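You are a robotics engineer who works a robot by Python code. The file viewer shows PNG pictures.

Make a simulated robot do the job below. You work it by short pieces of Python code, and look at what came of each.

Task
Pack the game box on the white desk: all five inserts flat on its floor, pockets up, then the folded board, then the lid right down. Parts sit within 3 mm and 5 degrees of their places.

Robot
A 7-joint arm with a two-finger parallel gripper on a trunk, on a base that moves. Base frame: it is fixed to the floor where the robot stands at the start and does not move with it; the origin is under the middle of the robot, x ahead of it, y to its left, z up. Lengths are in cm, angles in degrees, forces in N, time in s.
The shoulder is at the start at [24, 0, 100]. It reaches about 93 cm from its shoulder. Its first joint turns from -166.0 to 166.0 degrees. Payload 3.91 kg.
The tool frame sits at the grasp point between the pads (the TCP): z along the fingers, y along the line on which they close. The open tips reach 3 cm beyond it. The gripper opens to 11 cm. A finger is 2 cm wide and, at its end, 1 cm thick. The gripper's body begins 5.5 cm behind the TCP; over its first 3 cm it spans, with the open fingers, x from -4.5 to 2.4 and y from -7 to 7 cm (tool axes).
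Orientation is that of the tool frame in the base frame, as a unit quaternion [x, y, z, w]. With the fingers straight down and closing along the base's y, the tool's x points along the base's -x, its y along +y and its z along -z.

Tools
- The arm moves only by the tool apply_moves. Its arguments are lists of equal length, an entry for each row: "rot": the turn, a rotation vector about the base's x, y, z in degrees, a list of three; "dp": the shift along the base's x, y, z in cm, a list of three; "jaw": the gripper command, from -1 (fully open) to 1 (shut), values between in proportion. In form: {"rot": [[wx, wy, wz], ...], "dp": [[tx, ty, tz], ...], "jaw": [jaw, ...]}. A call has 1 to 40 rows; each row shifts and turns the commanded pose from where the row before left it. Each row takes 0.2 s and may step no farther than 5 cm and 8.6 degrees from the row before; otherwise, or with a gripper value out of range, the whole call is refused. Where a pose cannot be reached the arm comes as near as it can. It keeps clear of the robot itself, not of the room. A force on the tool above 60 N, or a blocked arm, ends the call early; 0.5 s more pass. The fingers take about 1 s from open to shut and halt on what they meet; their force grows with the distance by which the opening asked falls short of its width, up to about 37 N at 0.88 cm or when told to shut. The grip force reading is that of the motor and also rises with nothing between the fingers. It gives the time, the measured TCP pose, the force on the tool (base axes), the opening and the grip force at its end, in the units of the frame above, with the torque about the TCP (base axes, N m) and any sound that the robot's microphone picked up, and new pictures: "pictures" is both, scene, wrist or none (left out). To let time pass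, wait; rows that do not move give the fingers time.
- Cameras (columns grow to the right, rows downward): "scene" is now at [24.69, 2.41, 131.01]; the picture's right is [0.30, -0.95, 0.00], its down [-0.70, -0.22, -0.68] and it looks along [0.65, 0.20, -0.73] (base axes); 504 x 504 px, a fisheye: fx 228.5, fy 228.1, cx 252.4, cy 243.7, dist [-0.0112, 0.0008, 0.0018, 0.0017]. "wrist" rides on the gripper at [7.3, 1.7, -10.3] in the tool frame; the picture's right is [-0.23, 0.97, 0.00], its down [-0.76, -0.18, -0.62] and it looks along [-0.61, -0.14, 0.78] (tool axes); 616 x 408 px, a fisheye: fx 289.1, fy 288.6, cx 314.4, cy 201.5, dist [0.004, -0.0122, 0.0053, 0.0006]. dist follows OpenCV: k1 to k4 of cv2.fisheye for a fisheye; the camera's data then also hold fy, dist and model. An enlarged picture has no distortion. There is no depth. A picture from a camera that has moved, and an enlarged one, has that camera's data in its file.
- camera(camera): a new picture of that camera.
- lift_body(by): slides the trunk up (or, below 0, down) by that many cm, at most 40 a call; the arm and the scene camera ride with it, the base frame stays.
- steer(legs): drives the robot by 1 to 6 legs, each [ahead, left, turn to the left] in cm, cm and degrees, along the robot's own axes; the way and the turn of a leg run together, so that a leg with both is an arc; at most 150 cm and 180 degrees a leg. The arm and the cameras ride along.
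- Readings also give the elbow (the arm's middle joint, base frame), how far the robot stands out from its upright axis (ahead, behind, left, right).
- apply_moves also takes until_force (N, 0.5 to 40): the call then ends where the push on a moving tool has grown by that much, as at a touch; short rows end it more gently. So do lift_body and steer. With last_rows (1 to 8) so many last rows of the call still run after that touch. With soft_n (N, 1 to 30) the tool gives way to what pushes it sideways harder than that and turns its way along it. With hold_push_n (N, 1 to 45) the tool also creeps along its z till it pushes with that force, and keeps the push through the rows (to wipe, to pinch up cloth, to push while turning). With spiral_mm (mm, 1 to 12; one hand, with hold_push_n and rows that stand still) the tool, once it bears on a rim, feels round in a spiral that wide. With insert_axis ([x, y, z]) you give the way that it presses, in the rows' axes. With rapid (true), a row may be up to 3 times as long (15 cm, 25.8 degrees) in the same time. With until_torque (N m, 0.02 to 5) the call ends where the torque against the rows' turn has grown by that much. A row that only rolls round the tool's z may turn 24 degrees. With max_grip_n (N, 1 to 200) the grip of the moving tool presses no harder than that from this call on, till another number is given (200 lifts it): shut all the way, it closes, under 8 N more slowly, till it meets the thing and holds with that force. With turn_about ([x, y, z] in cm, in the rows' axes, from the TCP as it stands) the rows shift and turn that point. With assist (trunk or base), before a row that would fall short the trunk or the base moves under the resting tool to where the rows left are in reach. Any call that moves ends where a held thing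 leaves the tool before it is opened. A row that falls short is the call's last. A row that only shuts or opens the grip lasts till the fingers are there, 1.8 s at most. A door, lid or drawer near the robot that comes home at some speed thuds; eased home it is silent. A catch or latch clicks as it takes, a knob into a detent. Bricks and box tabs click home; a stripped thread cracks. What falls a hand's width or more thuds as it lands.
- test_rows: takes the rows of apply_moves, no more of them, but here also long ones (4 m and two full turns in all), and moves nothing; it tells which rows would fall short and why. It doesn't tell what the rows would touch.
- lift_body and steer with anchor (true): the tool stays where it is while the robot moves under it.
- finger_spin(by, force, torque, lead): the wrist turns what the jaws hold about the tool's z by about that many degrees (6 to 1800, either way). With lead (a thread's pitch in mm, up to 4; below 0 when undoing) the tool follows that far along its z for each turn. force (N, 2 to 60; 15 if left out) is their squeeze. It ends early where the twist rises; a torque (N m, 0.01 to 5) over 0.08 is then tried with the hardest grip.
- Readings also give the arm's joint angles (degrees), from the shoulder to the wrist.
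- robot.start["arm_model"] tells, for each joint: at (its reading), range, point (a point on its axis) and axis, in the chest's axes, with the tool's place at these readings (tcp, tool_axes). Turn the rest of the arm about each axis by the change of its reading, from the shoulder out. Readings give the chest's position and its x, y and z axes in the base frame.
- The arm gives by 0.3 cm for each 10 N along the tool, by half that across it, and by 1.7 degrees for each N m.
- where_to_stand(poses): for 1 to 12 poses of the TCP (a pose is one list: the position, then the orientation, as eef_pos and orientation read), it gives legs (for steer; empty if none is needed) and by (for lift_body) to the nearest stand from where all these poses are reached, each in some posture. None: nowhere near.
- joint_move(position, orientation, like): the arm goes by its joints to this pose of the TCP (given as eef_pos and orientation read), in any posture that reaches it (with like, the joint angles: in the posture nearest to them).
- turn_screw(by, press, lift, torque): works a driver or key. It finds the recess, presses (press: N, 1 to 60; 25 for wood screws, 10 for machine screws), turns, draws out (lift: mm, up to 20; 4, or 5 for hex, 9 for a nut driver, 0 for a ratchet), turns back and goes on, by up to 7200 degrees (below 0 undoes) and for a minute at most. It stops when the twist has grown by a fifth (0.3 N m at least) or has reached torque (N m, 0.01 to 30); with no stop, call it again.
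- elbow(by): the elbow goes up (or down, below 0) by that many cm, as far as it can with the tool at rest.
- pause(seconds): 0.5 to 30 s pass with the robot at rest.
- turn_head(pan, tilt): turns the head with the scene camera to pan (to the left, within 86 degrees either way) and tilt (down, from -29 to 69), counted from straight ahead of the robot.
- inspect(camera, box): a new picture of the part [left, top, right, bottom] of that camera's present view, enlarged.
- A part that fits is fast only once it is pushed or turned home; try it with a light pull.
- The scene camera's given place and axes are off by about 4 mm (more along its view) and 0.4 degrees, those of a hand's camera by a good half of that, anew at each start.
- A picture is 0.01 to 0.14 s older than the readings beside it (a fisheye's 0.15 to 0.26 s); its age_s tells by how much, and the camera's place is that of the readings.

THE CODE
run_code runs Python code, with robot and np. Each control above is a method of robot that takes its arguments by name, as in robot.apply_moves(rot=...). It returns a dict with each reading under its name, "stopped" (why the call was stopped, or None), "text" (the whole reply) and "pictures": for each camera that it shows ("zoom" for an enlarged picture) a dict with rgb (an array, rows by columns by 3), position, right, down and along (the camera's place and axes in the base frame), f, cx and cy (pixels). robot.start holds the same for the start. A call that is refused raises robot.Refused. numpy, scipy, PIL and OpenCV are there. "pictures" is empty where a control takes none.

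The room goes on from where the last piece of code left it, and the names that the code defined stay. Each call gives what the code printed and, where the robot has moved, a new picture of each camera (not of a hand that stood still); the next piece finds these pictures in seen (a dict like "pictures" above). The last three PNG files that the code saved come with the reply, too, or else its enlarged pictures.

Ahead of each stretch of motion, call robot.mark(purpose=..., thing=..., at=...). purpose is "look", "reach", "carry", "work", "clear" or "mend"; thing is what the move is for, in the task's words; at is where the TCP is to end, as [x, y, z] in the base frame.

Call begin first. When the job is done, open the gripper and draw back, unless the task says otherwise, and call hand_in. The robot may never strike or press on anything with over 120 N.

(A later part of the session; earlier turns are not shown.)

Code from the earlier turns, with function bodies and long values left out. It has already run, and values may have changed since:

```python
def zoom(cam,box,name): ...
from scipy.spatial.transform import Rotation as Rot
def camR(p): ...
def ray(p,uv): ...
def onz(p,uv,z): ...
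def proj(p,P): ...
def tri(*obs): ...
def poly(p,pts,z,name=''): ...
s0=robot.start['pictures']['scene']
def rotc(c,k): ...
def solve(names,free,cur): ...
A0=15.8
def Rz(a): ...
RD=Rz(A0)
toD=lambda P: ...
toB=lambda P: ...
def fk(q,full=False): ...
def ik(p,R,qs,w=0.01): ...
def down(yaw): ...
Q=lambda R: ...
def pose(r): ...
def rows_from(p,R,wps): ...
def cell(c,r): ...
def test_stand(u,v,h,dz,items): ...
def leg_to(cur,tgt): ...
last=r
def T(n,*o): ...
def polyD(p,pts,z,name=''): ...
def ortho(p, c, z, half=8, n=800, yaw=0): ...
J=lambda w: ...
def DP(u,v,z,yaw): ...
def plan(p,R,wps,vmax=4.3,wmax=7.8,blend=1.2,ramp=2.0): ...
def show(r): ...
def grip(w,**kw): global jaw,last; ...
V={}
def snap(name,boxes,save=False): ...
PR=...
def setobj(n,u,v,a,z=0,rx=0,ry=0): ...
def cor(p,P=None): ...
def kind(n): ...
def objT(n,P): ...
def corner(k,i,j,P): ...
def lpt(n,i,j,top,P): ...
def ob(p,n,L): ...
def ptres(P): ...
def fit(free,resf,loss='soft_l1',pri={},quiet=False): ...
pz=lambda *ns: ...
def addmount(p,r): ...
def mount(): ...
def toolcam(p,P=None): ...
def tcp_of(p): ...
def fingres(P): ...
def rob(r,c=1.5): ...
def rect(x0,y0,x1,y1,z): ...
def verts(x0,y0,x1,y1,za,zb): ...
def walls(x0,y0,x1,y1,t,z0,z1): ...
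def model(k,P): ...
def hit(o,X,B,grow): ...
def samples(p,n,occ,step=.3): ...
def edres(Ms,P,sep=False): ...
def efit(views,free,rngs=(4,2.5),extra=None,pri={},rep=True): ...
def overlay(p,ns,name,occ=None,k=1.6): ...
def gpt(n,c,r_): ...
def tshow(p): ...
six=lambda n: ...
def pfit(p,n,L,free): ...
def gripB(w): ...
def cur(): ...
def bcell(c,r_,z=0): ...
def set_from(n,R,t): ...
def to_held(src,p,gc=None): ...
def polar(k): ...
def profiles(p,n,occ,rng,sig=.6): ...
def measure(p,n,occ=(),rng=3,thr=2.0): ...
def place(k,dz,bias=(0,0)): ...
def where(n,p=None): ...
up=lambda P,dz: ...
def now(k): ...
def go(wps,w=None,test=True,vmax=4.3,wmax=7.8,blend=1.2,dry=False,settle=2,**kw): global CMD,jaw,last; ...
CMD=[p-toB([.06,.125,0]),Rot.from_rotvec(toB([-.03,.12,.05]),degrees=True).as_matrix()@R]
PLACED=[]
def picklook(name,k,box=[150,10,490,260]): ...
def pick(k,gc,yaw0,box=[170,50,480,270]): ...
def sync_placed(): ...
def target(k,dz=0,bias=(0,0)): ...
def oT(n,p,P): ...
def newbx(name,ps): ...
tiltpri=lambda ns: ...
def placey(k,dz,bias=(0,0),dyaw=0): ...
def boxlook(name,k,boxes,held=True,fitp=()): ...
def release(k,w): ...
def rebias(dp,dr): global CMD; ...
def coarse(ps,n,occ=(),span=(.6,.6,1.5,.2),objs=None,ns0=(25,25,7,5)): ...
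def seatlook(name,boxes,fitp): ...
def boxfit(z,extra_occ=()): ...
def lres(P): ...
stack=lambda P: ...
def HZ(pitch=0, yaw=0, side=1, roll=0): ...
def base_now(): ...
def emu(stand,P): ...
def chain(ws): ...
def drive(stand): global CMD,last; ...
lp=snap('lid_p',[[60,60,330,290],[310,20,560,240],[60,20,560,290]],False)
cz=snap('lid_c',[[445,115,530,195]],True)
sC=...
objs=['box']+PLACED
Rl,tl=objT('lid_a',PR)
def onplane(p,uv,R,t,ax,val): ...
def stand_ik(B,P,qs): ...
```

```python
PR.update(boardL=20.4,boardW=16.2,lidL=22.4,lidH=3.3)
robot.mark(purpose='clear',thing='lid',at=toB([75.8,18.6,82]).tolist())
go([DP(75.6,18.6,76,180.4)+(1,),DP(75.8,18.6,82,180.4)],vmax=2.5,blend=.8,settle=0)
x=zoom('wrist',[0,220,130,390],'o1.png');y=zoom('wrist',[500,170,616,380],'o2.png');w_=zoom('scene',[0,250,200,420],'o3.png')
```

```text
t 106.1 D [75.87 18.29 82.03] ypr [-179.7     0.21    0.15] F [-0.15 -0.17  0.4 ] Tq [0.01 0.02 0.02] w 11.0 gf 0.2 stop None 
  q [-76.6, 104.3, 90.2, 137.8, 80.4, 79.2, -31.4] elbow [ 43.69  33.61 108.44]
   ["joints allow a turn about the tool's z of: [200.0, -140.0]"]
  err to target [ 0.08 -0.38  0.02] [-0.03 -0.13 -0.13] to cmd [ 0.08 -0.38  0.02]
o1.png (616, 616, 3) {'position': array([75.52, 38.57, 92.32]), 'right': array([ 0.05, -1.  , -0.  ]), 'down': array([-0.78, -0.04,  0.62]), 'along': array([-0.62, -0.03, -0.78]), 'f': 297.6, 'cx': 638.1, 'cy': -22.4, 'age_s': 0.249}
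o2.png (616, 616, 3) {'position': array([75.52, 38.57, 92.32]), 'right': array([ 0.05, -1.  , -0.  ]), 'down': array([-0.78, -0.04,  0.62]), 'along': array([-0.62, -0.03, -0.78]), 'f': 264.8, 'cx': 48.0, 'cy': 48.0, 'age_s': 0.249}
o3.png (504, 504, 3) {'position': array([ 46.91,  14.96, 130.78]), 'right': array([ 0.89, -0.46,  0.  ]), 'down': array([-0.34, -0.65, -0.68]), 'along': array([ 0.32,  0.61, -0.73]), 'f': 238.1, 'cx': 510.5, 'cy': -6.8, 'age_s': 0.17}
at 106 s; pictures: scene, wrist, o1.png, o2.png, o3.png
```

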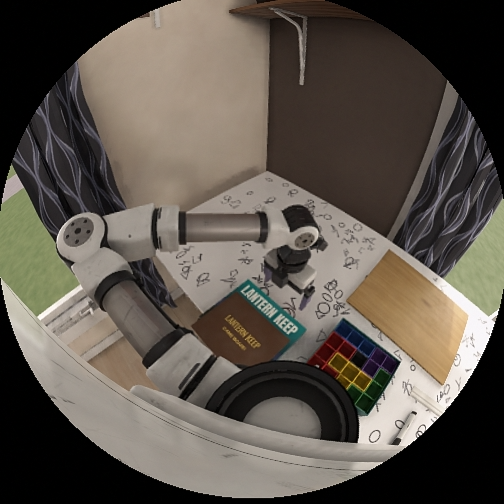

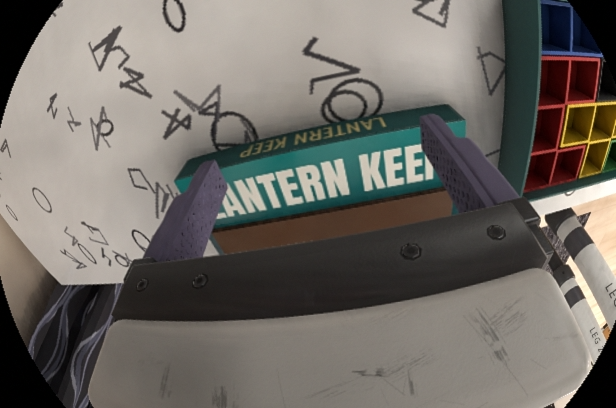

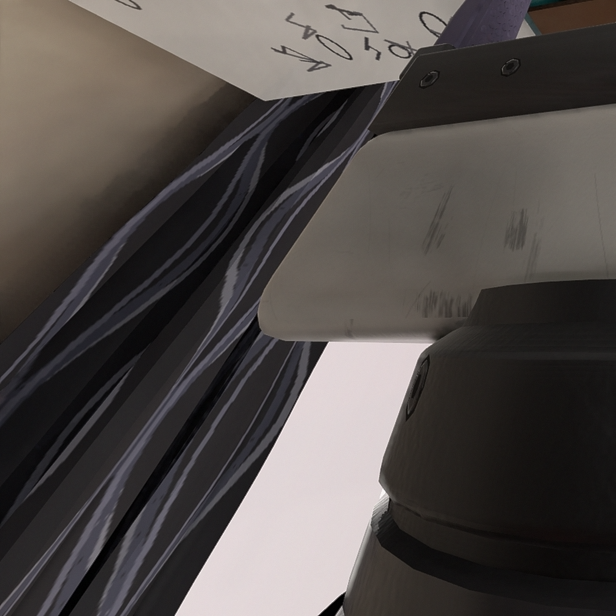

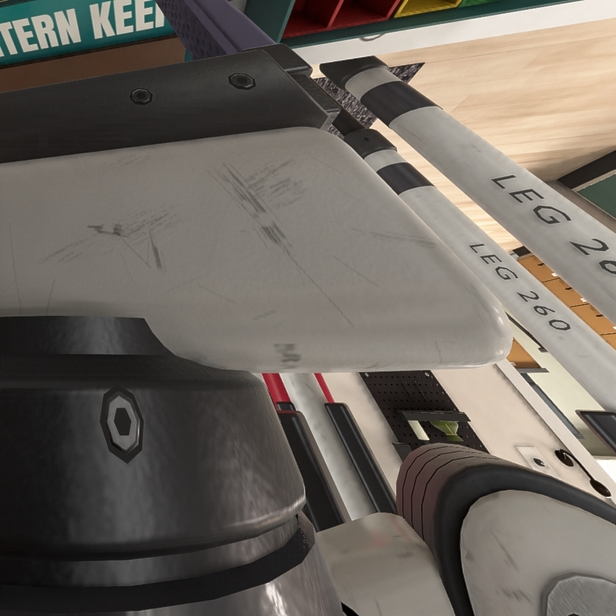

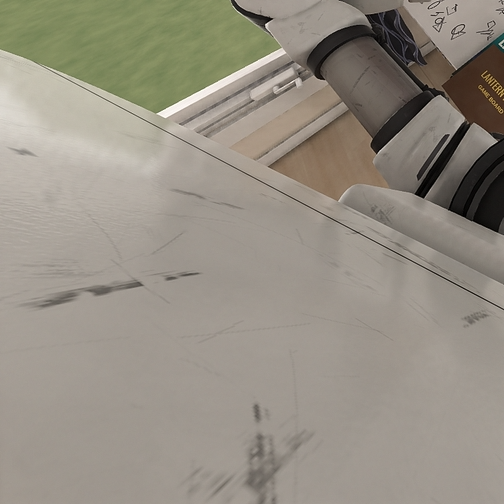

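```python
for uv in[(424,63),(395,66),(310,77)]: print(toD(onz(cor(y),uv,0)))
for uv in[(575,20),(582,80),(583,140),(578,200)]: print(toD(onz(cor(V['green_p0']['full']),uv,0)))
for B2 in[(-3,-4,65,0),(-3,-6,70,0),(-3,-4,65,5)]:
    q=np.array([20,70,125,135,40,-70,20.]);print(B2)
    for p,a in[((47,19,74.6),0),((53,19,72.6),0),((53,19,79),0),((63,-8.4,75.5),0),((73,-8.4,78),55)]:
        q,e,el=stand_ik(B2,(toB(p),HZ(a,0,1)),q);print('  ',p,a,q.round(),round(e,2),el)
```

```text
[ -37.7  -135.02    0.  ]
[ -36.82 -122.95    0.  ]
[-35.82 -86.73   0.  ]
[-25.48 -16.94   0.  ]
[-32.36   7.88   0.  ]
[-41.09  37.38   0.  ]
[-53.13  76.26   0.  ]
(-3, -4, 65, 0)
   (47, 19, 74.6) 0 [-15.  74. 141. 139.  55. -75. -17.] 0.0 [15.35 50.96 87.38]
   (53, 19, 72.6) 0 [-10.  72. 134. 130.  51. -71. -19.] 0.0 [18.6  49.51 86.21]
   (53, 19, 79) 0 [-10.  77. 127. 137.  42. -72. -14.] 0.0 [18.72 50.72 89.63]
   (63, -8.4, 75.5) 0 [ 43.  63. 106. 103.  31. -87.  -8.] 0.0 [37.69 26.8  82.33]
   (73, -8.4, 78) 55 [ 54.  69.  71.  78. -35. -85.  31.] 0.0 [41.35 21.06 88.1 ]
(-3, -6, 70, 0)
   (47, 19, 74.6) 0 [-12.  73. 137. 137.  54. -70. -17.] 0.0 [12.09 49.85 86.83]
   (53, 19, 72.6) 0 [ -6.  71. 131. 127.  50. -66. -19.] 0.0 [15.73 48.33 85.53]
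   (53, 19, 79) 0 [ -7.  76. 125. 135.  41. -67. -14.] 0.0 [16.   49.59 89.02]
   (63, -8.4, 75.5) 0 [ 46.  63. 105. 101.  31. -84.  -8.] 0.0 [35.46 26.43 82.28]
   (73, -8.4, 78) 55 [ 59.  70.  70.  75. -36. -83.  34.] 0.0 [39.56 19.88 88.6 ]
(-3, -4, 65, 5)
   (47, 19, 74.6) 0 [-11.  72. 146. 132.  60. -78. -23.] 0.0 [17.05 49.89 90.89]
   (53, 19, 72.6) 0 [ -6.  70. 139. 122.  55. -73. -25.] 0.0 [20.01 48.3  89.76]
   (53, 19, 79) 0 [ -8.  75. 134. 131.  48. -73. -20.] 0.0 [19.88 49.8  93.18]
   (63, -8.4, 75.5) 0 [ 44.  59. 110.  97.  35. -85. -13.] 0.0 [36.7  25.93 85.32]
   (73, -8.4, 78) 55 [ 54.  67.  75.  77. -33. -80.  29.] 0.0 [40.67 21.14 91.29]
at 106 s; pictures: none, as the robot has not moved
```

```python
rebias([.05,-.12,0],[0,0,0])
robot.mark(purpose='reach',thing='folded board',at=toB([51.5,19,74.6]).tolist())
B2=(-2,-6,70,0);drive(B2)
robot.mark(purpose='look',thing='folded board and game box',at=CMD[0].tolist())
last=robot.turn_head(pan=-80,tilt=43);print(last['text'])
```

```text
[-15.262124642833733, 28.17207772133723, 40.816205848673505]
t 109.0 D [13.43 47.9  81.95] ypr [-138.06    0.1     0.06] F [0.32 0.01 0.6 ] Tq [ 0.02  0.01 -0.03] w 11.0 gf 0.1 stop None 
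  q [-76.6, 104.3, 90.2, 137.8, 80.4, 79.2, -31.4] elbow [-20.74  38.07 108.69]
base [-1.4  -6.66  0.  ] 70.75447359982614 cmd err [ 0.01  0.09 -0.17]
t: 111.1
eef_pos: [-0.14, 49.75, 82.05]
orientation: [0.876, 0.483, 0.001, 0.0]
ft_force: [-1.0, -0.3, -0.3]
torque: [0.02, 0.02, -0.02]
width: 11.0
grasp_force: 0.1
joint angles: [-76.6, 104.3, 90.3, 137.8, 80.4, 79.2, -31.4]
elbow: [-30.56, 30.91, 108.24]
trunk travel left (down, up): [-51.2, 17.0]
robot x, y, heading: [0.83, -6.85, 86.7]
stands out: [64.3, 34.0, 40.4, 34.0]
chest position: [1.27, 7.38, 99.77]
chest axes: [[0.0598, 0.9982, 0.0], [-0.9982, 0.0598, 0.0], [0.0, 0.0, 1.0]]
head pan, tilt: [-79.9, 43.0]
at 111 s; pictures: scene, wrist
```

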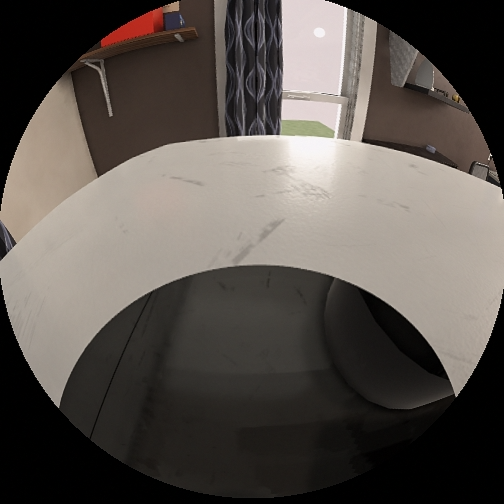

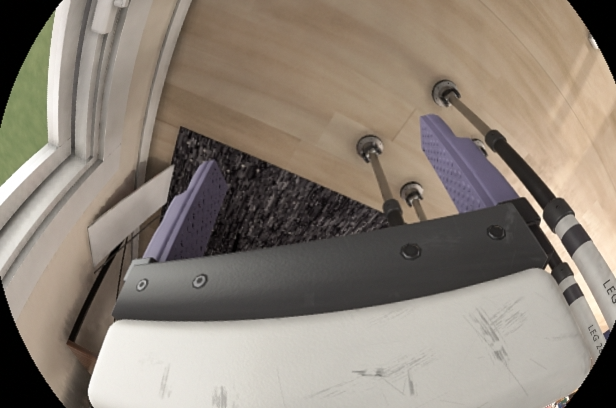

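```python
sD=last['pictures']['scene'];wD=robot.camera(camera='wrist')['pictures']['wrist']
b,h=base_now();rel=lambda X:(X-b)@Rz(h)
print('cam',rel(sD['position']),'start cam',s0['position'])
for uv in[(445,93),(370,147),(412,193),(478,147)]: print('foot',rel(onz(cor(wD),uv,1)))
for uv in[(181,126),(280,166),(380,211)]: print('rug',toD(onz(cor(wD),uv,0)))
for z in(122,124,126):
    print(z,[onz(s0,uv,z).round(1).tolist() for uv in[(20,305),(100,388),(250,447),(390,457)]],[rel(onz(sD,uv,z)).round(1).tolist() for uv in[(20,243),(100,177),(170,144),(280,135),(450,170)]])
for B2 in[(-8,0,40,0),(-12,0,40,0),(-12,4,35,0),(-16,4,30,0),(-12,0,40,-8),(-20,8,20,0)]:
    q=np.array([0,70,125,135,40,-70,-10.]);print(B2)
    for p,a in[((47,19,74.6),0),((53,19,72.6),0),((53,19,79),0),((63,-8.4,75.5),0),((73,-8.4,78),55)]:
        q,e,el=stand_ik(B2,(toB(p),HZ(a,0,1)),q);print('  ',p,a,q.round(),round(e,2),el)
```

```text
cam [ 18.65  -8.26 131.34] start cam [ 24.69   2.41 131.01]
foot [ 12.9  -16.81   1.  ]
foot [12.91 16.62  1.  ]
foot [-15.9   15.64   1.  ]
foot [-15.23 -17.76   1.  ]
rug [-37.18  76.24   0.  ]
rug [-36.26  35.76   0.  ]
rug [-36.4  -10.93   0.  ]
122 [[23.1, 17.5, 122.0], [22.9, 8.6, 122.0], [23.4, 2.1, 122.0], [23.7, -3.4, 122.0]] [[42.7, -14.3, 122.0], [40.5, -26.5, 122.0], [35.7, -36.7, 122.0], [20.5, -42.1, 122.0], [-10.3, -42.7, 122.0]]
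124 [[23.5, 14.2, 124.0], [23.3, 7.2, 124.0], [23.7, 2.2, 124.0], [23.9, -2.1, 124.0]] [[37.5, -13.0, 124.0], [35.9, -22.6, 124.0], [32.0, -30.6, 124.0], [20.1, -34.8, 124.0], [-4.1, -35.4, 124.0]]
126 [[23.8, 10.8, 126.0], [23.7, 5.8, 126.0], [24.0, 2.2, 126.0], [24.1, -0.8, 126.0]] [[32.4, -11.7, 126.0], [31.2, -18.7, 126.0], [28.4, -24.5, 126.0], [19.7, -27.6, 126.0], [2.1, -28.0, 126.0]]
(-8, 0, 40, 0)
   (47, 19, 74.6) 0 [-43.  80. 147. 142.  60. -77. -22.] 0.0 [16.66 49.99 90.47]
   (53, 19, 72.6) 0 [-38.  77. 140. 133.  54. -73. -24.] 0.0 [20.08 48.76 89.  ]
   (53, 19, 79) 0 [-39.  83. 133. 142.  46. -73. -20.] 0.0 [19.77 49.87 92.93]
   (63, -8.4, 75.5) 0 [ 13.  63. 111. 111.  32. -91.  -8.] 0.0 [40.16 27.04 82.4 ]
   (73, -8.4, 78) 55 [ 23.  68.  74.  89. -36. -89.  28.] 0.0 [43.79 22.35 87.18]
(-12, 0, 40, 0)
   (47, 19, 74.6) 0 [-35.  83. 143. 138.  53. -80. -26.] 0.0 [18.04 49.14 92.74]
   (53, 19, 72.6) 0 [-29.  81. 137. 128.  48. -75. -29.] 0.0 [21.12 47.64 91.55]
   (53, 19, 79) 0 [-31.  88. 131. 136.  41. -75. -26.] 0.0 [20.55 48.68 95.88]
   (63, -8.4, 75.5) 0 [ 17.  71. 112. 105.  26. -89. -15.] 0.0 [38.59 25.85 86.47]
   (73, -8.4, 78) 55 [ 25.  74.  77.  79. -41. -82.  29.] 0.0 [41.01 21.24 90.32]
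(-12, 4, 35, 0)
   (47, 19, 74.6) 0 [-35.  82. 144. 140.  52. -86. -24.] 0.0 [21.58 50.4  91.88]
   (53, 19, 72.6) 0 [-31.  80. 138. 130.  48. -80. -27.] 0.0 [24.13 48.98 91.03]
   (53, 19, 79) 0 [-33.  87. 132. 138.  40. -80. -24.] 0.0 [23.61 50.11 95.19]
   (63, -8.4, 75.5) 0 [ 15.  70. 112. 104.  25. -92. -15.] 0.0 [40.35 26.1  86.19]
   (73, -8.4, 78) 55 [ 22.  73.  77.  80. -39. -83.  27.] 0.0 [42.39 22.08 89.92]
(-16, 4, 30, 0)
   (47, 19, 74.6) 0 [-41.  84. 141. 137.  50. -81. -28.] 0.0 [18.87 48.9  93.48]
   (53, 19, 72.6) 0 [-36.  82. 136. 126.  46. -77. -31.] 0.0 [21.72 47.31 92.38]
   (53, 19, 79) 0 [-38.  89. 130. 134.  38. -76. -28.] 0.0 [21.08 48.35 96.8 ]
   (63, -8.4, 75.5) 0 [  9.  73. 113. 102.  23. -88. -18.] 0.0 [37.87 25.29 87.83]
   (73, -8.4, 78) 55 [ 17.  75.  78.  74. -43. -79.  30.] 0.0 [39.87 20.57 91.35]
(-12, 0, 40, -8)
   (47, 19, 74.6) 0 [-38.  90. 133. 147.  43. -78. -22.] 0.64 [16.64 50.21 89.39]
   (53, 19, 72.6) 0 [-33.  88. 128. 138.  39. -74. -24.] 0.0 [19.91 49.   88.41]
   (53, 19, 79) 0 [-35.  95. 119. 144.  28. -73. -22.] 0.0 [19.06 49.46 93.15]
   (63, -8.4, 75.5) 0 [ 16.  80. 108. 112.  16. -92. -13.] 0.0 [40.22 26.58 84.46]
   (73, -8.4, 78) 55 [ 26.  80.  73.  80. -47. -87.  31.] 0.0 [41.93 21.08 86.65]
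(-20, 8, 20, 0)
   (47, 19, 74.6) 0 [-47.  86. 139. 134.  46. -81. -30.] 0.0 [18.77 48.27 94.41]
   (53, 19, 72.6) 0 [-42.  84. 135. 123.  43. -76. -33.] 0.0 [21.48 46.55 93.3 ]
   (53, 19, 79) 0 [-44.  91. 129. 131.  36. -76. -30.] 0.0 [20.77 47.58 97.83]
   (63, -8.4, 75.5) 0 [  1.  75. 114.  98.  21. -85. -21.] 0.0 [36.37 24.5  89.24]
   (73, -8.4, 78) 55 [ 10.  77.  79.  68. -45. -76.  32.] 0.0 [38.05 19.25 92.44]
at 111 s; pictures: none, as the robot has not moved
```

```python
robot.mark(purpose='mend',thing='view of the game box',at=toB([33,44,82]).tolist())
B2=(-10,0,41,0);drive(B2)
last=robot.turn_head(pan=-28,tilt=43);show(last)
```

```text
[0.7177969704465164, 10.936395074169294, -29.771631441145043]
t 113.0 D [29.29 40.39 81.99] ypr [-167.45    0.05    0.25] F [ 0.04  0.51 -0.3 ] Tq [ 0.04 -0.02  0.02] w 11.0 gf 0.0 stop None 
  q [-76.5, 104.3, 90.3, 137.8, 80.4, 79.2, -31.4] elbow [ -5.69  48.56 108.72]
base [-10.28   0.03   0.  ] 41.488871884072836 cmd err [ 0.04  0.03 -0.03]
t 114.6 D [29.31 40.42 81.96] ypr [-167.45    0.05    0.25] F [-0.7   0.09  0.4 ] Tq [-0.03 -0.02 -0.03] w 11.0 gf 0.0 stop None 
  q [-76.6, 104.3, 90.3, 137.8, 80.4, 79.2, -31.4] elbow [ -5.69  48.56 108.72]
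at 115 s; pictures: scene, wrist
```

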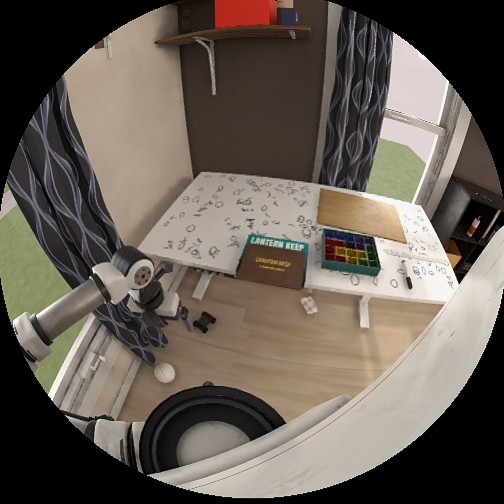

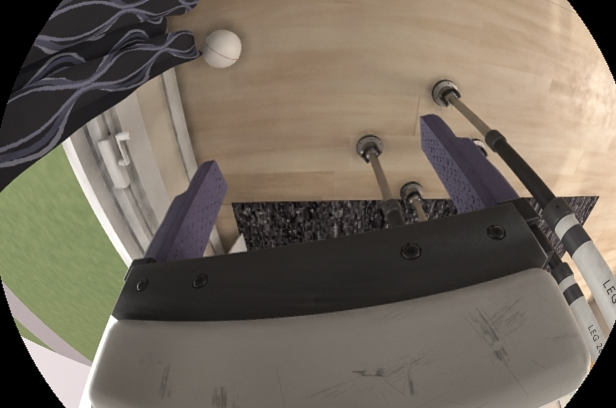

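```python
def ssnap(*boxes):
    o=[]
    for b in boxes:
        p=robot.inspect(camera='scene',box=[int(x) for x in b])['pictures']['zoom'];p['kind']='s';p['bx']='box_s';o.append(p)
    return o
sE=ssnap([232,225,314,298],[315,222,388,284],[315,225,355,272],[345,228,386,280])
objs=['box']+PLACED;setobj('box_s',74.62,-8.38,.5,.02)
coarse([sE[1]],'box_s',objs,(1,1,1,0),objs);efit([(p,objs,objs) for p in sE[1:]],pz('box_s'),rngs=(3,2),rep=False)
for n in('lid_s','board_s'): coarse([sE[0]],n,['lid_s','board_s'],(1,1,.6,0))
efit([(sE[0],['lid_s','board_s'],['lid_s','board_s'])],pz('lid_s','board_s'),rngs=(3,2))
overlay(sE[0],['lid_s','board_s'],'o1.png');overlay(sE[1],objs,'o2.png')
def ikn(P,qs,w=.01):
    C=np.array(last['chest axes']).T;c=np.array(last['chest position']);return ik((P[0]-c)@C,C.T@P[1],np.array(qs,float),w)
def fkn(q):
    C=np.array(last['chest axes']).T;c=np.array(last['chest position']);p,R,pts=fk(q,True);return C@p+c,C@R,pts@C.T+c
PG=(toB([46.5,19,74.8]),HZ())
qg,e=ikn(PG,[-40,78,130,138,48,-80,-20]);print(qg,e)
qa=np.array(last['joint angles'])
for s in np.linspace(0,1,11):
    p,R,pts=fkn(qa+(qg-qa)*s);print(round(s,1),'tips',toD(p+R@[0,6,3]),toD(p+R@[0,-6,3]),'cam',toD(p+R@[9,2,-11]),'wrist',toD(pts[5]),'elb',toD(pts[3]))
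```

```text
coarse box_s [ 0.28 -0.19  0.    0.  ]
rms 0.4 4517
box_s.u 74.902(0.004), box_s.v -8.586(0.003), box_s.a 0.434(0.026)
coarse lid_s [-0.08 -0.03  0.1   0.  ]
coarse board_s [-0.25  0.   -0.1   0.  ]
rms 0.21 532
lid_s.u 64.961(0.023), lid_s.v 19.052(0.011), lid_s.a 0.320(0.106), board_s.u 60.423(0.010), board_s.v 19.029(0.011), board_s.a 0.431(0.084)
[('lid_s', 220, 0.45), ('board_s', 312, 0.26)]
[-39.08  79.07 143.25 140.53  56.33 -76.4  -21.35] 5.212403639245748e-05
0.0 tips [30.55 34.52 78.96] [27.93 46.23 78.93] cam [38.46 40.42 92.95] wrist [ 29.25  40.42 102.44] elb [ -5.46  48.55 108.59]
0.1 tips [35.36 28.66 78.02] [33.45 40.16 75.15] cam [41.03 37.2  91.72] wrist [30.33 39.37 99.19] elb [ -3.5   49.73 106.73]
0.2 tips [39.46 23.16 78.55] [38.29 33.8  73.11] cam [42.96 34.42 90.96] wrist [31.22 37.93 95.94] elb [ -1.43  50.69 104.85]
0.3 tips [42.88 18.61 80.11] [42.37 27.87 72.5 ] cam [44.28 32.26 90.34] wrist [31.86 36.14 92.74] elb [  0.71  51.42 102.96]
0.4 tips [45.7  15.35 82.13] [45.73 22.94 72.84] cam [45.02 30.76 89.55] wrist [32.2  34.05 89.63] elb [  2.91  51.91 101.07]
0.5 tips [48.   13.52 84.03] [48.4  19.32 73.54] cam [45.17 29.83 88.37] wrist [32.19 31.72 86.64] elb [ 5.12 52.17 99.19]
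0.6 tips [49.79 13.02 85.32] [50.39 17.1  74.05] cam [44.71 29.31 86.68] wrist [31.79 29.21 83.82] elb [ 7.34 52.19 97.32]
0.7 tips [50.98 13.64 85.65] [51.64 16.2  73.94] cam [43.56 29.02 84.49] wrist [30.97 26.6  81.2 ] elb [ 9.52 51.99 95.47]
0.8 tips [51.44 15.04 84.9 ] [52.02 16.39 72.99] cam [41.66 28.77 81.94] wrist [29.73 23.98 78.81] elb [11.64 51.56 93.65]
0.9 tips [50.99 16.92 83.18] [51.35 17.4  71.19] cam [38.96 28.45 79.28] wrist [28.07 21.42 76.67] elb [13.69 50.93 91.86]
1.0 tips [49.5 19.  80.8] [49.5 19.  68.8] cam [35.5 28.  76.8] wrist [26.   19.01 74.8 ] elb [15.64 50.1  90.11]
at 115 s; pictures: o1.png, o2.png
```

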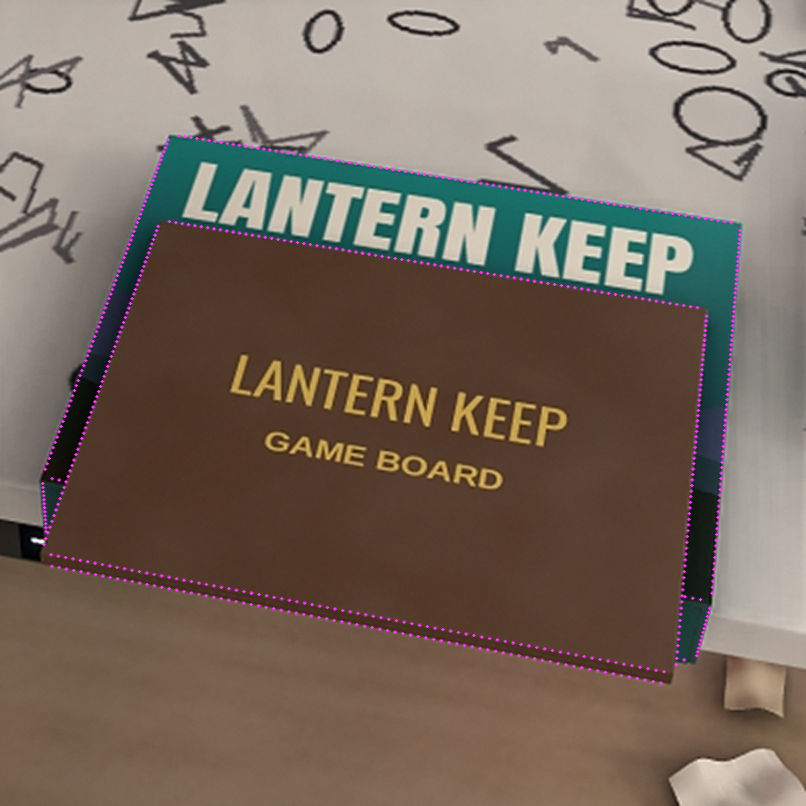

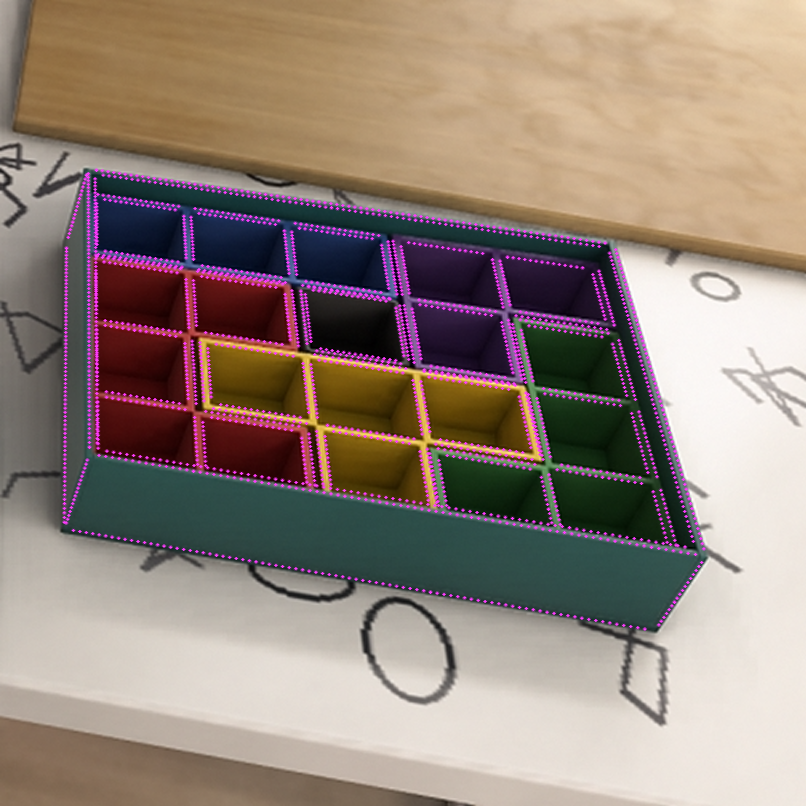

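```python
for PG in[(toB([43.5,16,74.8]),HZ()),(toB([44,14,75]),HZ(5))]:
  for q2 in(55,70,85,100):
    qg,e=ikn(PG,[-35,q2,135,138,50,-80,-20-(q2-80)])
    L=[fkn(qa+(qg-qa)*s) for s in np.linspace(0,1,21)]
    print(qg.round(),round(e,3),'max tip u',round(max(toD(p+R@[0,y,3])[0] for p,R,_ in L for y in(-6.5,6.5)),1),'elbow',toD(L[-1][2][3]))
```

```text
[-46.  70. 147. 144.  62. -74. -12.] 0.0 max tip u 50.1 elbow [11.5  48.83 84.74]
[-43.  72. 147. 144.  61. -77. -13.] 0.0 max tip u 50.3 elbow [13.2  49.05 85.77]
[-43.  72. 147. 144.  61. -77. -13.] 0.001 max tip u 50.3 elbow [13.22 49.05 85.78]
[-43.  72. 147. 144.  61. -77. -13.] 0.002 max tip u 50.3 elbow [13.23 49.05 85.79]
[-44.  67. 143. 146.  53. -75.  -4.] 0.0 max tip u 50.6 elbow [12.49 47.86 83.03]
[-37.  72. 144. 146.  51. -81.  -9.] 0.0 max tip u 50.9 elbow [16.62 48.33 85.82]
[-30.  77. 144. 146.  49. -88. -15.] 0.0 max tip u 51.0 elbow [20.86 48.03 88.77]
[-23.  82. 146. 146.  47. -94. -20.] 0.0 max tip u 50.9 elbow [25.03 46.92 91.73]
at 115 s; pictures: none, as the robot has not moved
```

```python
for p_,a,y_ in[((45,26,74.8),0,0),((45,30,75),0,0),((45,27,74.8),5,0),((45.5,27,74.8),5,15),((45.5,28,74.8),5,25)]:
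  PG=(toB(p_),HZ(a,y_))
  for q2 in(65,80):
    qg,e=ikn(PG,[-50,q2,135,138,50,-65,-20-(q2-80)])
    L=[fkn(qa+(qg-qa)*s) for s in np.linspace(0,1,21)]
    print(p_,a,y_,qg.round(),round(e,3),'max tip u',round(max(toD(p+R@[0,y,3])[0] for p,R,_ in L for y in(-6.5,6.5)),1),'elbow',toD(L[-1][2][3]))
```

```text
(45, 26, 74.8) 0 0 [-62.  78. 141. 139.  65. -54. -25.] 0.0 max tip u 49.3 elbow [ 2.2  50.36 89.57]
(45, 26, 74.8) 0 0 [-55.  83. 143. 139.  64. -62. -29.] 0.0 max tip u 49.7 elbow [ 6.06 51.53 92.61]
(45, 30, 75) 0 0 [-65.  82. 140. 137.  68. -50. -33.] 0.0 max tip u 49.4 elbow [ 0.31 50.68 92.21]
(45, 30, 75) 0 0 [-58.  88. 142. 137.  67. -58. -37.] 0.0 max tip u 49.9 elbow [ 4.15 51.83 95.45]
(45, 27, 74.8) 5 0 [-63.  80. 139. 141.  57. -50. -21.] 0.0 max tip u 49.4 elbow [ 1.06 50.51 90.83]
(45, 27, 74.8) 5 0 [-56.  86. 141. 141.  57. -58. -28.] 0.0 max tip u 49.8 elbow [ 5.39 51.83 94.59]
(45.5, 27, 74.8) 5 15 [-60.  70. 138. 143.  49. -69.  -8.] 0.0 max tip u 51.4 elbow [ 3.34 48.83 84.97]
(45.5, 27, 74.8) 5 15 [-53.  76. 140. 143.  48. -76. -14.] 0.0 max tip u 51.8 elbow [ 7.4  50.5  88.53]
(45.5, 28, 74.8) 5 25 [-60.  64. 137. 142.  48. -79.  -2.] 0.0 max tip u 53.2 elbow [ 4.24 47.08 81.39]
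(45.5, 28, 74.8) 5 25 [-52.  70. 137. 142.  46. -86.  -9.] 0.0 max tip u 53.8 elbow [ 8.2  49.13 84.96]
at 115 s; pictures: none, as the robot has not moved
```

```python
PG=(toB([45,25,74.8]),HZ(0,.4))
qg,e=ikn(PG,[-50,58,135,138,50,-65,-5]);print(qg,e)
robot.mark(purpose='reach',thing='folded board',at=toB([51.3,19,74.6]).tolist())
last=robot.joint_move(position=PG[0].tolist(),orientation=[float(x) for x in Q(PG[1])],like=qg.tolist())
def show(r):
    p,R=pose(r);e=Rot.from_matrix(RD.T@R@HZ().T@RD).as_euler('ZYX',degrees=True)
    print('t',r['t'],'D',toD(p),'ypr',e,'F',toD(r['ft_force']),'Tq',toD(r['torque']),'w',r['width'],'gf',r['grasp_force'],'stop',r['stopped'],'\n  q',r['joint angles'],'elbow',toD(r['elbow']))
    ex=[l for l in r['text'].split('\n') if l.split(':')[0] not in ('t','eef_pos','orientation','ft_force','torque','width','grasp_force','joint angles','elbow','trunk travel left (down, up)','robot x, y, heading','stands out','chest position','chest axes','head pan, tilt',"joints allow a turn about the tool's z of")]
    if ex: print('  ',ex)
show(last);CMD=list(PG);print(toD(cur()[0]-PG[0]))
go([(toB([48,19.1,74.6]),HZ(0,.45))],dry=True)
print(chain([(toB(p),HZ(a)) for p,a in[((48,19,74.6),0),((51.5,19,74.6),0),((51.5,19,78.5),0),((61,-8.4,78.5),2),((63,-8.4,75.7),4),((60,-8.4,75.7),15),((63.5,-8.4,75.7),15),((50,0,75),0),((50,19,72.6),0),((53,19,72.6),0),((53,19,79),0),((63,-8.4,79),0),((63,-8.4,75),0),((59,-8.4,75),0),((60,-8.4,82),20),((73,-8.4,80),50),((73,-8.4,77.5),50)]]))
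```

```text
[-62.41  75.35 141.48 140.07  63.88 -53.75 -21.23] 0.00015832668125210833
t 118.1 D [44.97 24.98 74.75] ypr [0.3  0.23 0.03] F [0.77 0.51 1.4 ] Tq [-0.02  0.04  0.  ] w 11.0 gf 0.0 stop None 
  q [-63.5, 74.6, 141.3, 140.1, 63.8, -52.5, -20.6] elbow [ 1.08 49.8  87.19]
[-0.02  0.1  -0.02]
4 every row is in reach
    every row is in reach
[[-54.  65. 138. 139.  57. -58.  -9.   0.]
 [-50.  64. 133. 135.  53. -57.  -8.   0.]
 [-49.  66. 128. 140.  46. -59.  -4.   0.]
 [ 10.  45.  95. 113.  40. -80.  13.   0.]
 [ 11.  44.  95. 108.  39. -76.  11.   0.]
 [ 11.  43.  92. 115.  27. -83.  19.   0.]
 [ 13.  45.  89. 110.  24. -80.  18.   0.]
 [-15.  49. 126. 130.  52. -86.   5.   0.]
 [-40.  73. 139. 134.  56. -70. -20.   0.]
 [-37.  72. 135. 130.  52. -68. -20.   0.]
 [-38.  78. 128. 138.  43. -68. -15.   0.]
 [ 14.  60. 102. 110.  32. -86.  -0.   0.]
 [ 14.  58. 106. 106.  36. -84.  -4.   0.]
 [ 13.  57. 109. 111.  38. -89.  -3.   0.]
 [ 15.  60.  90. 119.   7. -94.  13.   0.]
 [ 27.  67.  70.  86. -30. -87.  31.   0.]
 [ 27.  65.  71.  85. -28. -85.  30.   0.]]
at 118 s; pictures: scene, wrist
```

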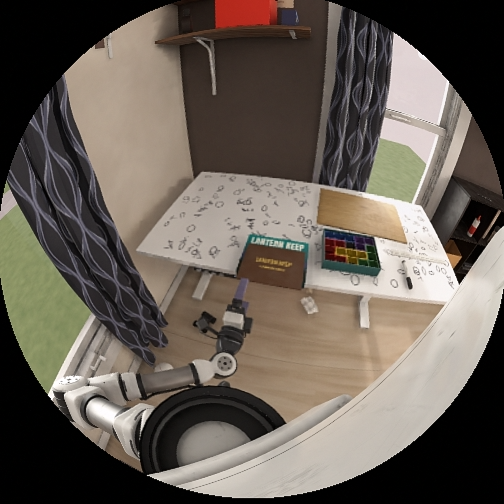

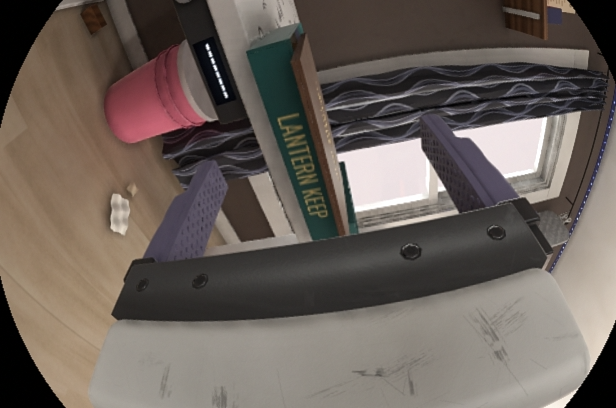

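```python
bh0=snap('board_h0',[[215,10,365,245]])
go([(toB([48.3,19.05,74.62]),HZ(0,.45))],w=2.6,vmax=1.6)
bh=snap('board_h',[[190,0,400,250],[215,0,345,110]]);tshow(bh[0])
setobj('lid_a',64.95,19.07,.33,71);setobj('board_a',60.45,19.05,.45,74.3)
LB=['lid_a','board_a']
overlay(bh0[0],LB,'o1.png');overlay(bh[0],LB,'o2.png')
```

```text
t 120.0 D [48.13 18.97 74.67] ypr [ 0.3   0.13 -0.1 ] F [0.3  0.33 0.6 ] Tq [ 0.03 -0.02  0.  ] w 2.62 gf 0.1 stop None 
  q [-54.2, 64.8, 138.2, 138.6, 56.9, -58.5, -8.6] elbow [ 7.09 47.67 82.38]
   ['mean force: [-0.2, -0.2, -0.02]']
  err to target [-0.15 -0.01  0.01] [-0.14  0.15 -0.04] to cmd [-0.15 -0.01  0.01]
tcp from cam [48.15 19.04 74.63] [-89.59  -0.14  89.84]
at 120 s; pictures: scene, wrist, o1.png, o2.png
```

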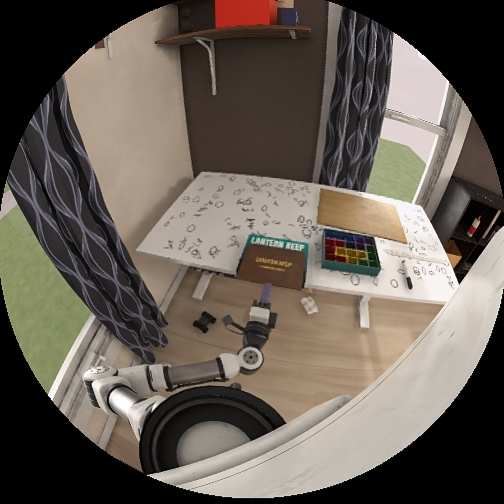

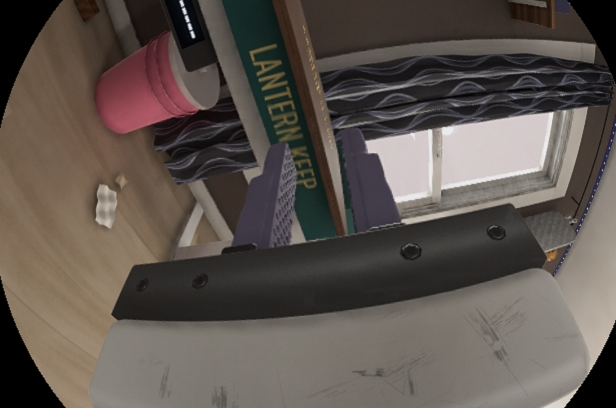

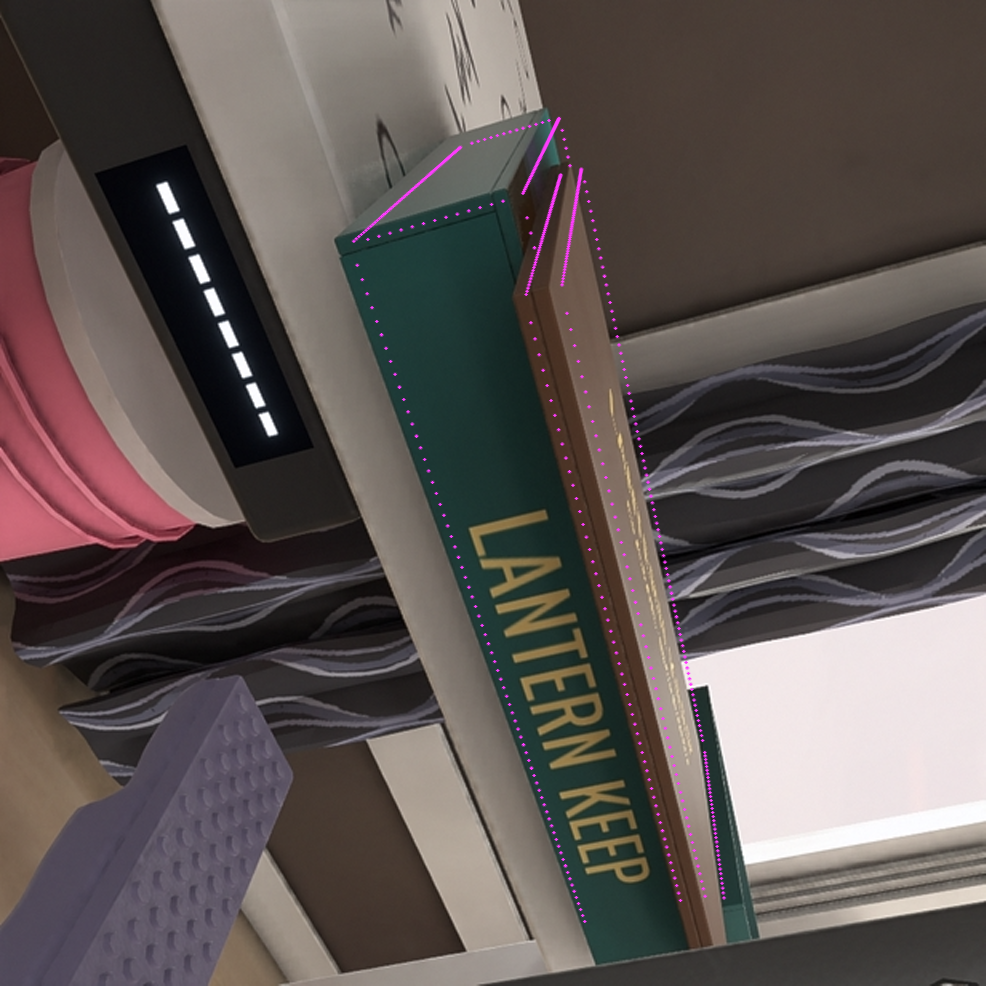

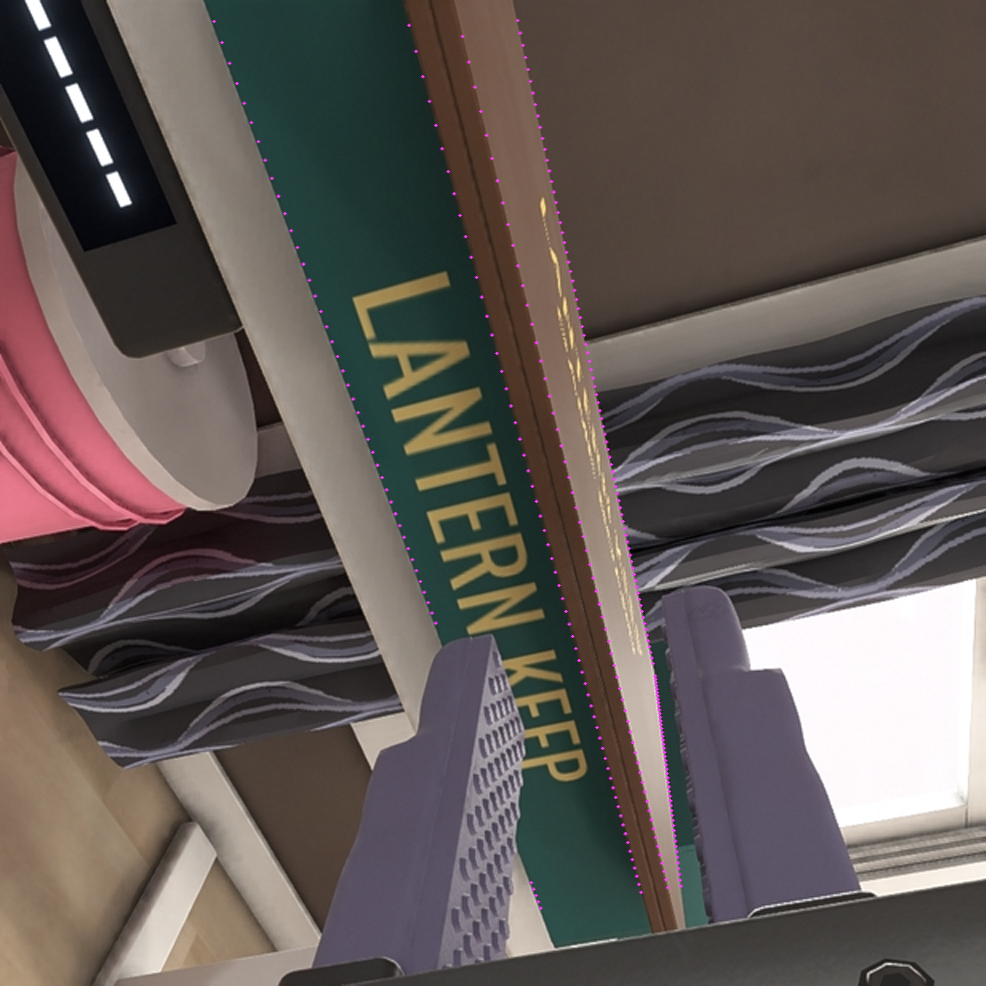

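```python
efit([(p,LB,LB) for p in bh],['lid_a.z','board_a.z','boardH','board_a.rx','lid_a.rx'],rngs=(7,4,2))
zc=PR['board_a.z']+PR['boardH']/2;print(zc)
go([(toB([51.4,19.07,zc+.05]),HZ(0,.45))],vmax=1.0,blend=.8,settle=0)
assert last['stopped'] is None
grip(0)
bg=snap('board_g',[[190,0,400,250]],True)
sF=ssnap([228,228,318,318]);overlay(sF[0],['lid_s','board_s'],'o1.png')
```

```text
rms 0.14 359
lid_a.z 70.961(0.011), board_a.z 74.306(0.005), boardH 0.591(0.006), board_a.rx 0.024(0.040), lid_a.rx -0.004(0.099)
[('lid_a', 39, 0.06), ('board_a', 207, 0.11), ('lid_a', 26, 0.03), ('board_a', 87, 0.34)]
74.60103406886263
t 121.3 D [51.45 19.12 74.67] ypr [ 0.3   0.13 -0.1 ] F [1.3  0.57 1.  ] Tq [-0.02 -0.02  0.  ] w 2.62 gf 0.1 stop None 
  q [-50.5, 63.3, 132.7, 134.9, 52.6, -57.0, -7.6] elbow [ 9.17 47.22 81.25]
  err to target [0.02 0.04 0.02] [-0.07  0.2  -0.21] to cmd [0.02 0.04 0.02]
t 122.7 D [51.45 19.13 74.65] ypr [ 0.3   0.13 -0.1 ] F [-0.6   0.07 -0.1 ] Tq [ 0.01 -0.    0.01] w 0.51 gf 36.9 stop None 
  q [-50.5, 63.3, 132.7, 134.9, 52.7, -57.0, -7.6] elbow [ 9.17 47.22 81.25]
   ['mean force: [-0.13, -0.22, -0.08]']
at 123 s; pictures: scene, wrist, board_g_0.png, o1.png
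```

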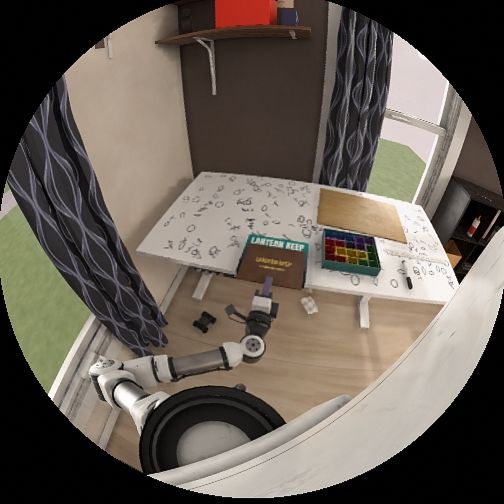

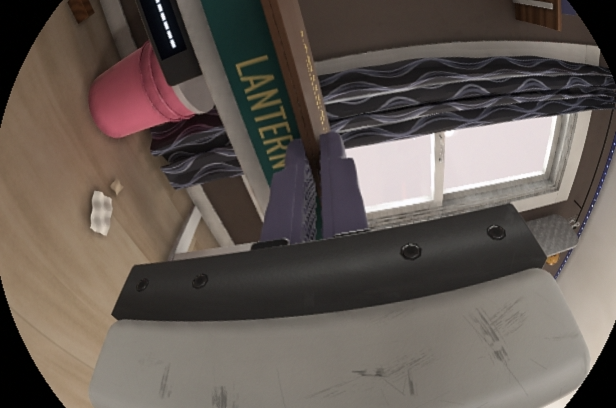

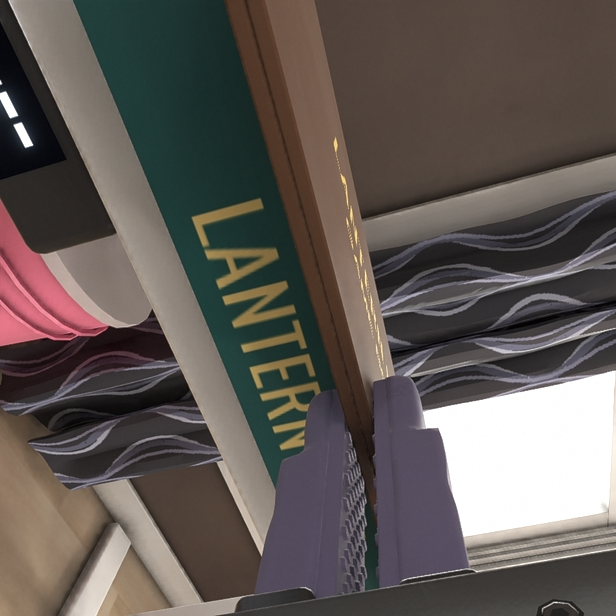

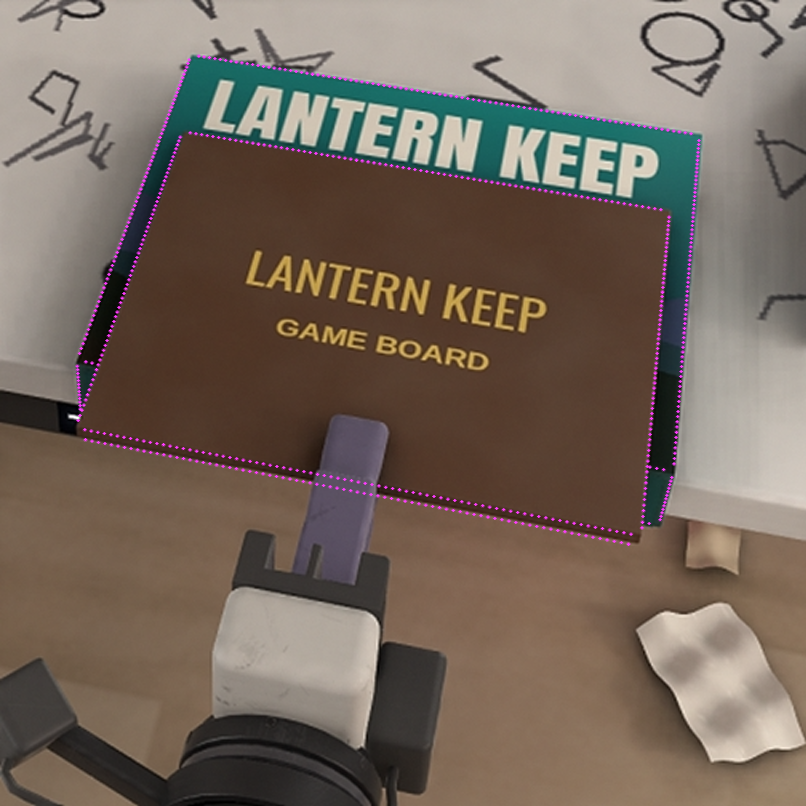

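```python
tp,Rt=tcp_of(bg[0]);Rb_,tb_=objT('board_a',PR);print('board in tool',(tb_-tp)@Rt)
HOLD={'board':(Rt.T@Rb_,(tb_-tp)@Rt)}
def predict(k,n,off=(0,0,0)):
    tp,Rt=cur();R,t=HOLD[k];set_from(n,Rt@R,Rt@t+tp+toB(off))
robot.mark(purpose='carry',thing='folded board',at=toB([62.6,-8.5,75.8]).tolist())
go([up(CMD,3.2)],vmax=1.0,settle=1)
z=snap('board_l',[[190,0,400,250]]);predict('board','board_a');print([round(PR[k],2) for k in six('board_a')])
overlay(z[0],LB,'o2.png')
sG=ssnap([228,222,318,312]);predict('board','board_s');overlay(sG[0],['lid_s','board_s'],'o1.png')
```

```text
board in tool [-0.1  -0.32  9.03]
t 124.2 D [51.26 18.93 77.95] ypr [0.3  0.23 0.03] F [ 0.33  0.43 -1.6 ] Tq [ 0.01  0.16 -0.03] w 0.51 gf 37.0 stop None 
  q [-50.0, 65.1, 129.3, 139.1, 47.2, -58.3, -3.9] elbow [ 9.93 48.16 82.56]
  err to target [-0.05 -0.11 -0.09] [ 0.04  0.13 -0.18] to cmd [-0.05 -0.11 -0.09]
[np.float64(60.38), np.float64(18.9), np.float64(0.48), np.float64(77.43), np.float64(0.11), np.float64(-0.08)]
at 124 s; pictures: scene, wrist, o2.png, o1.png
```

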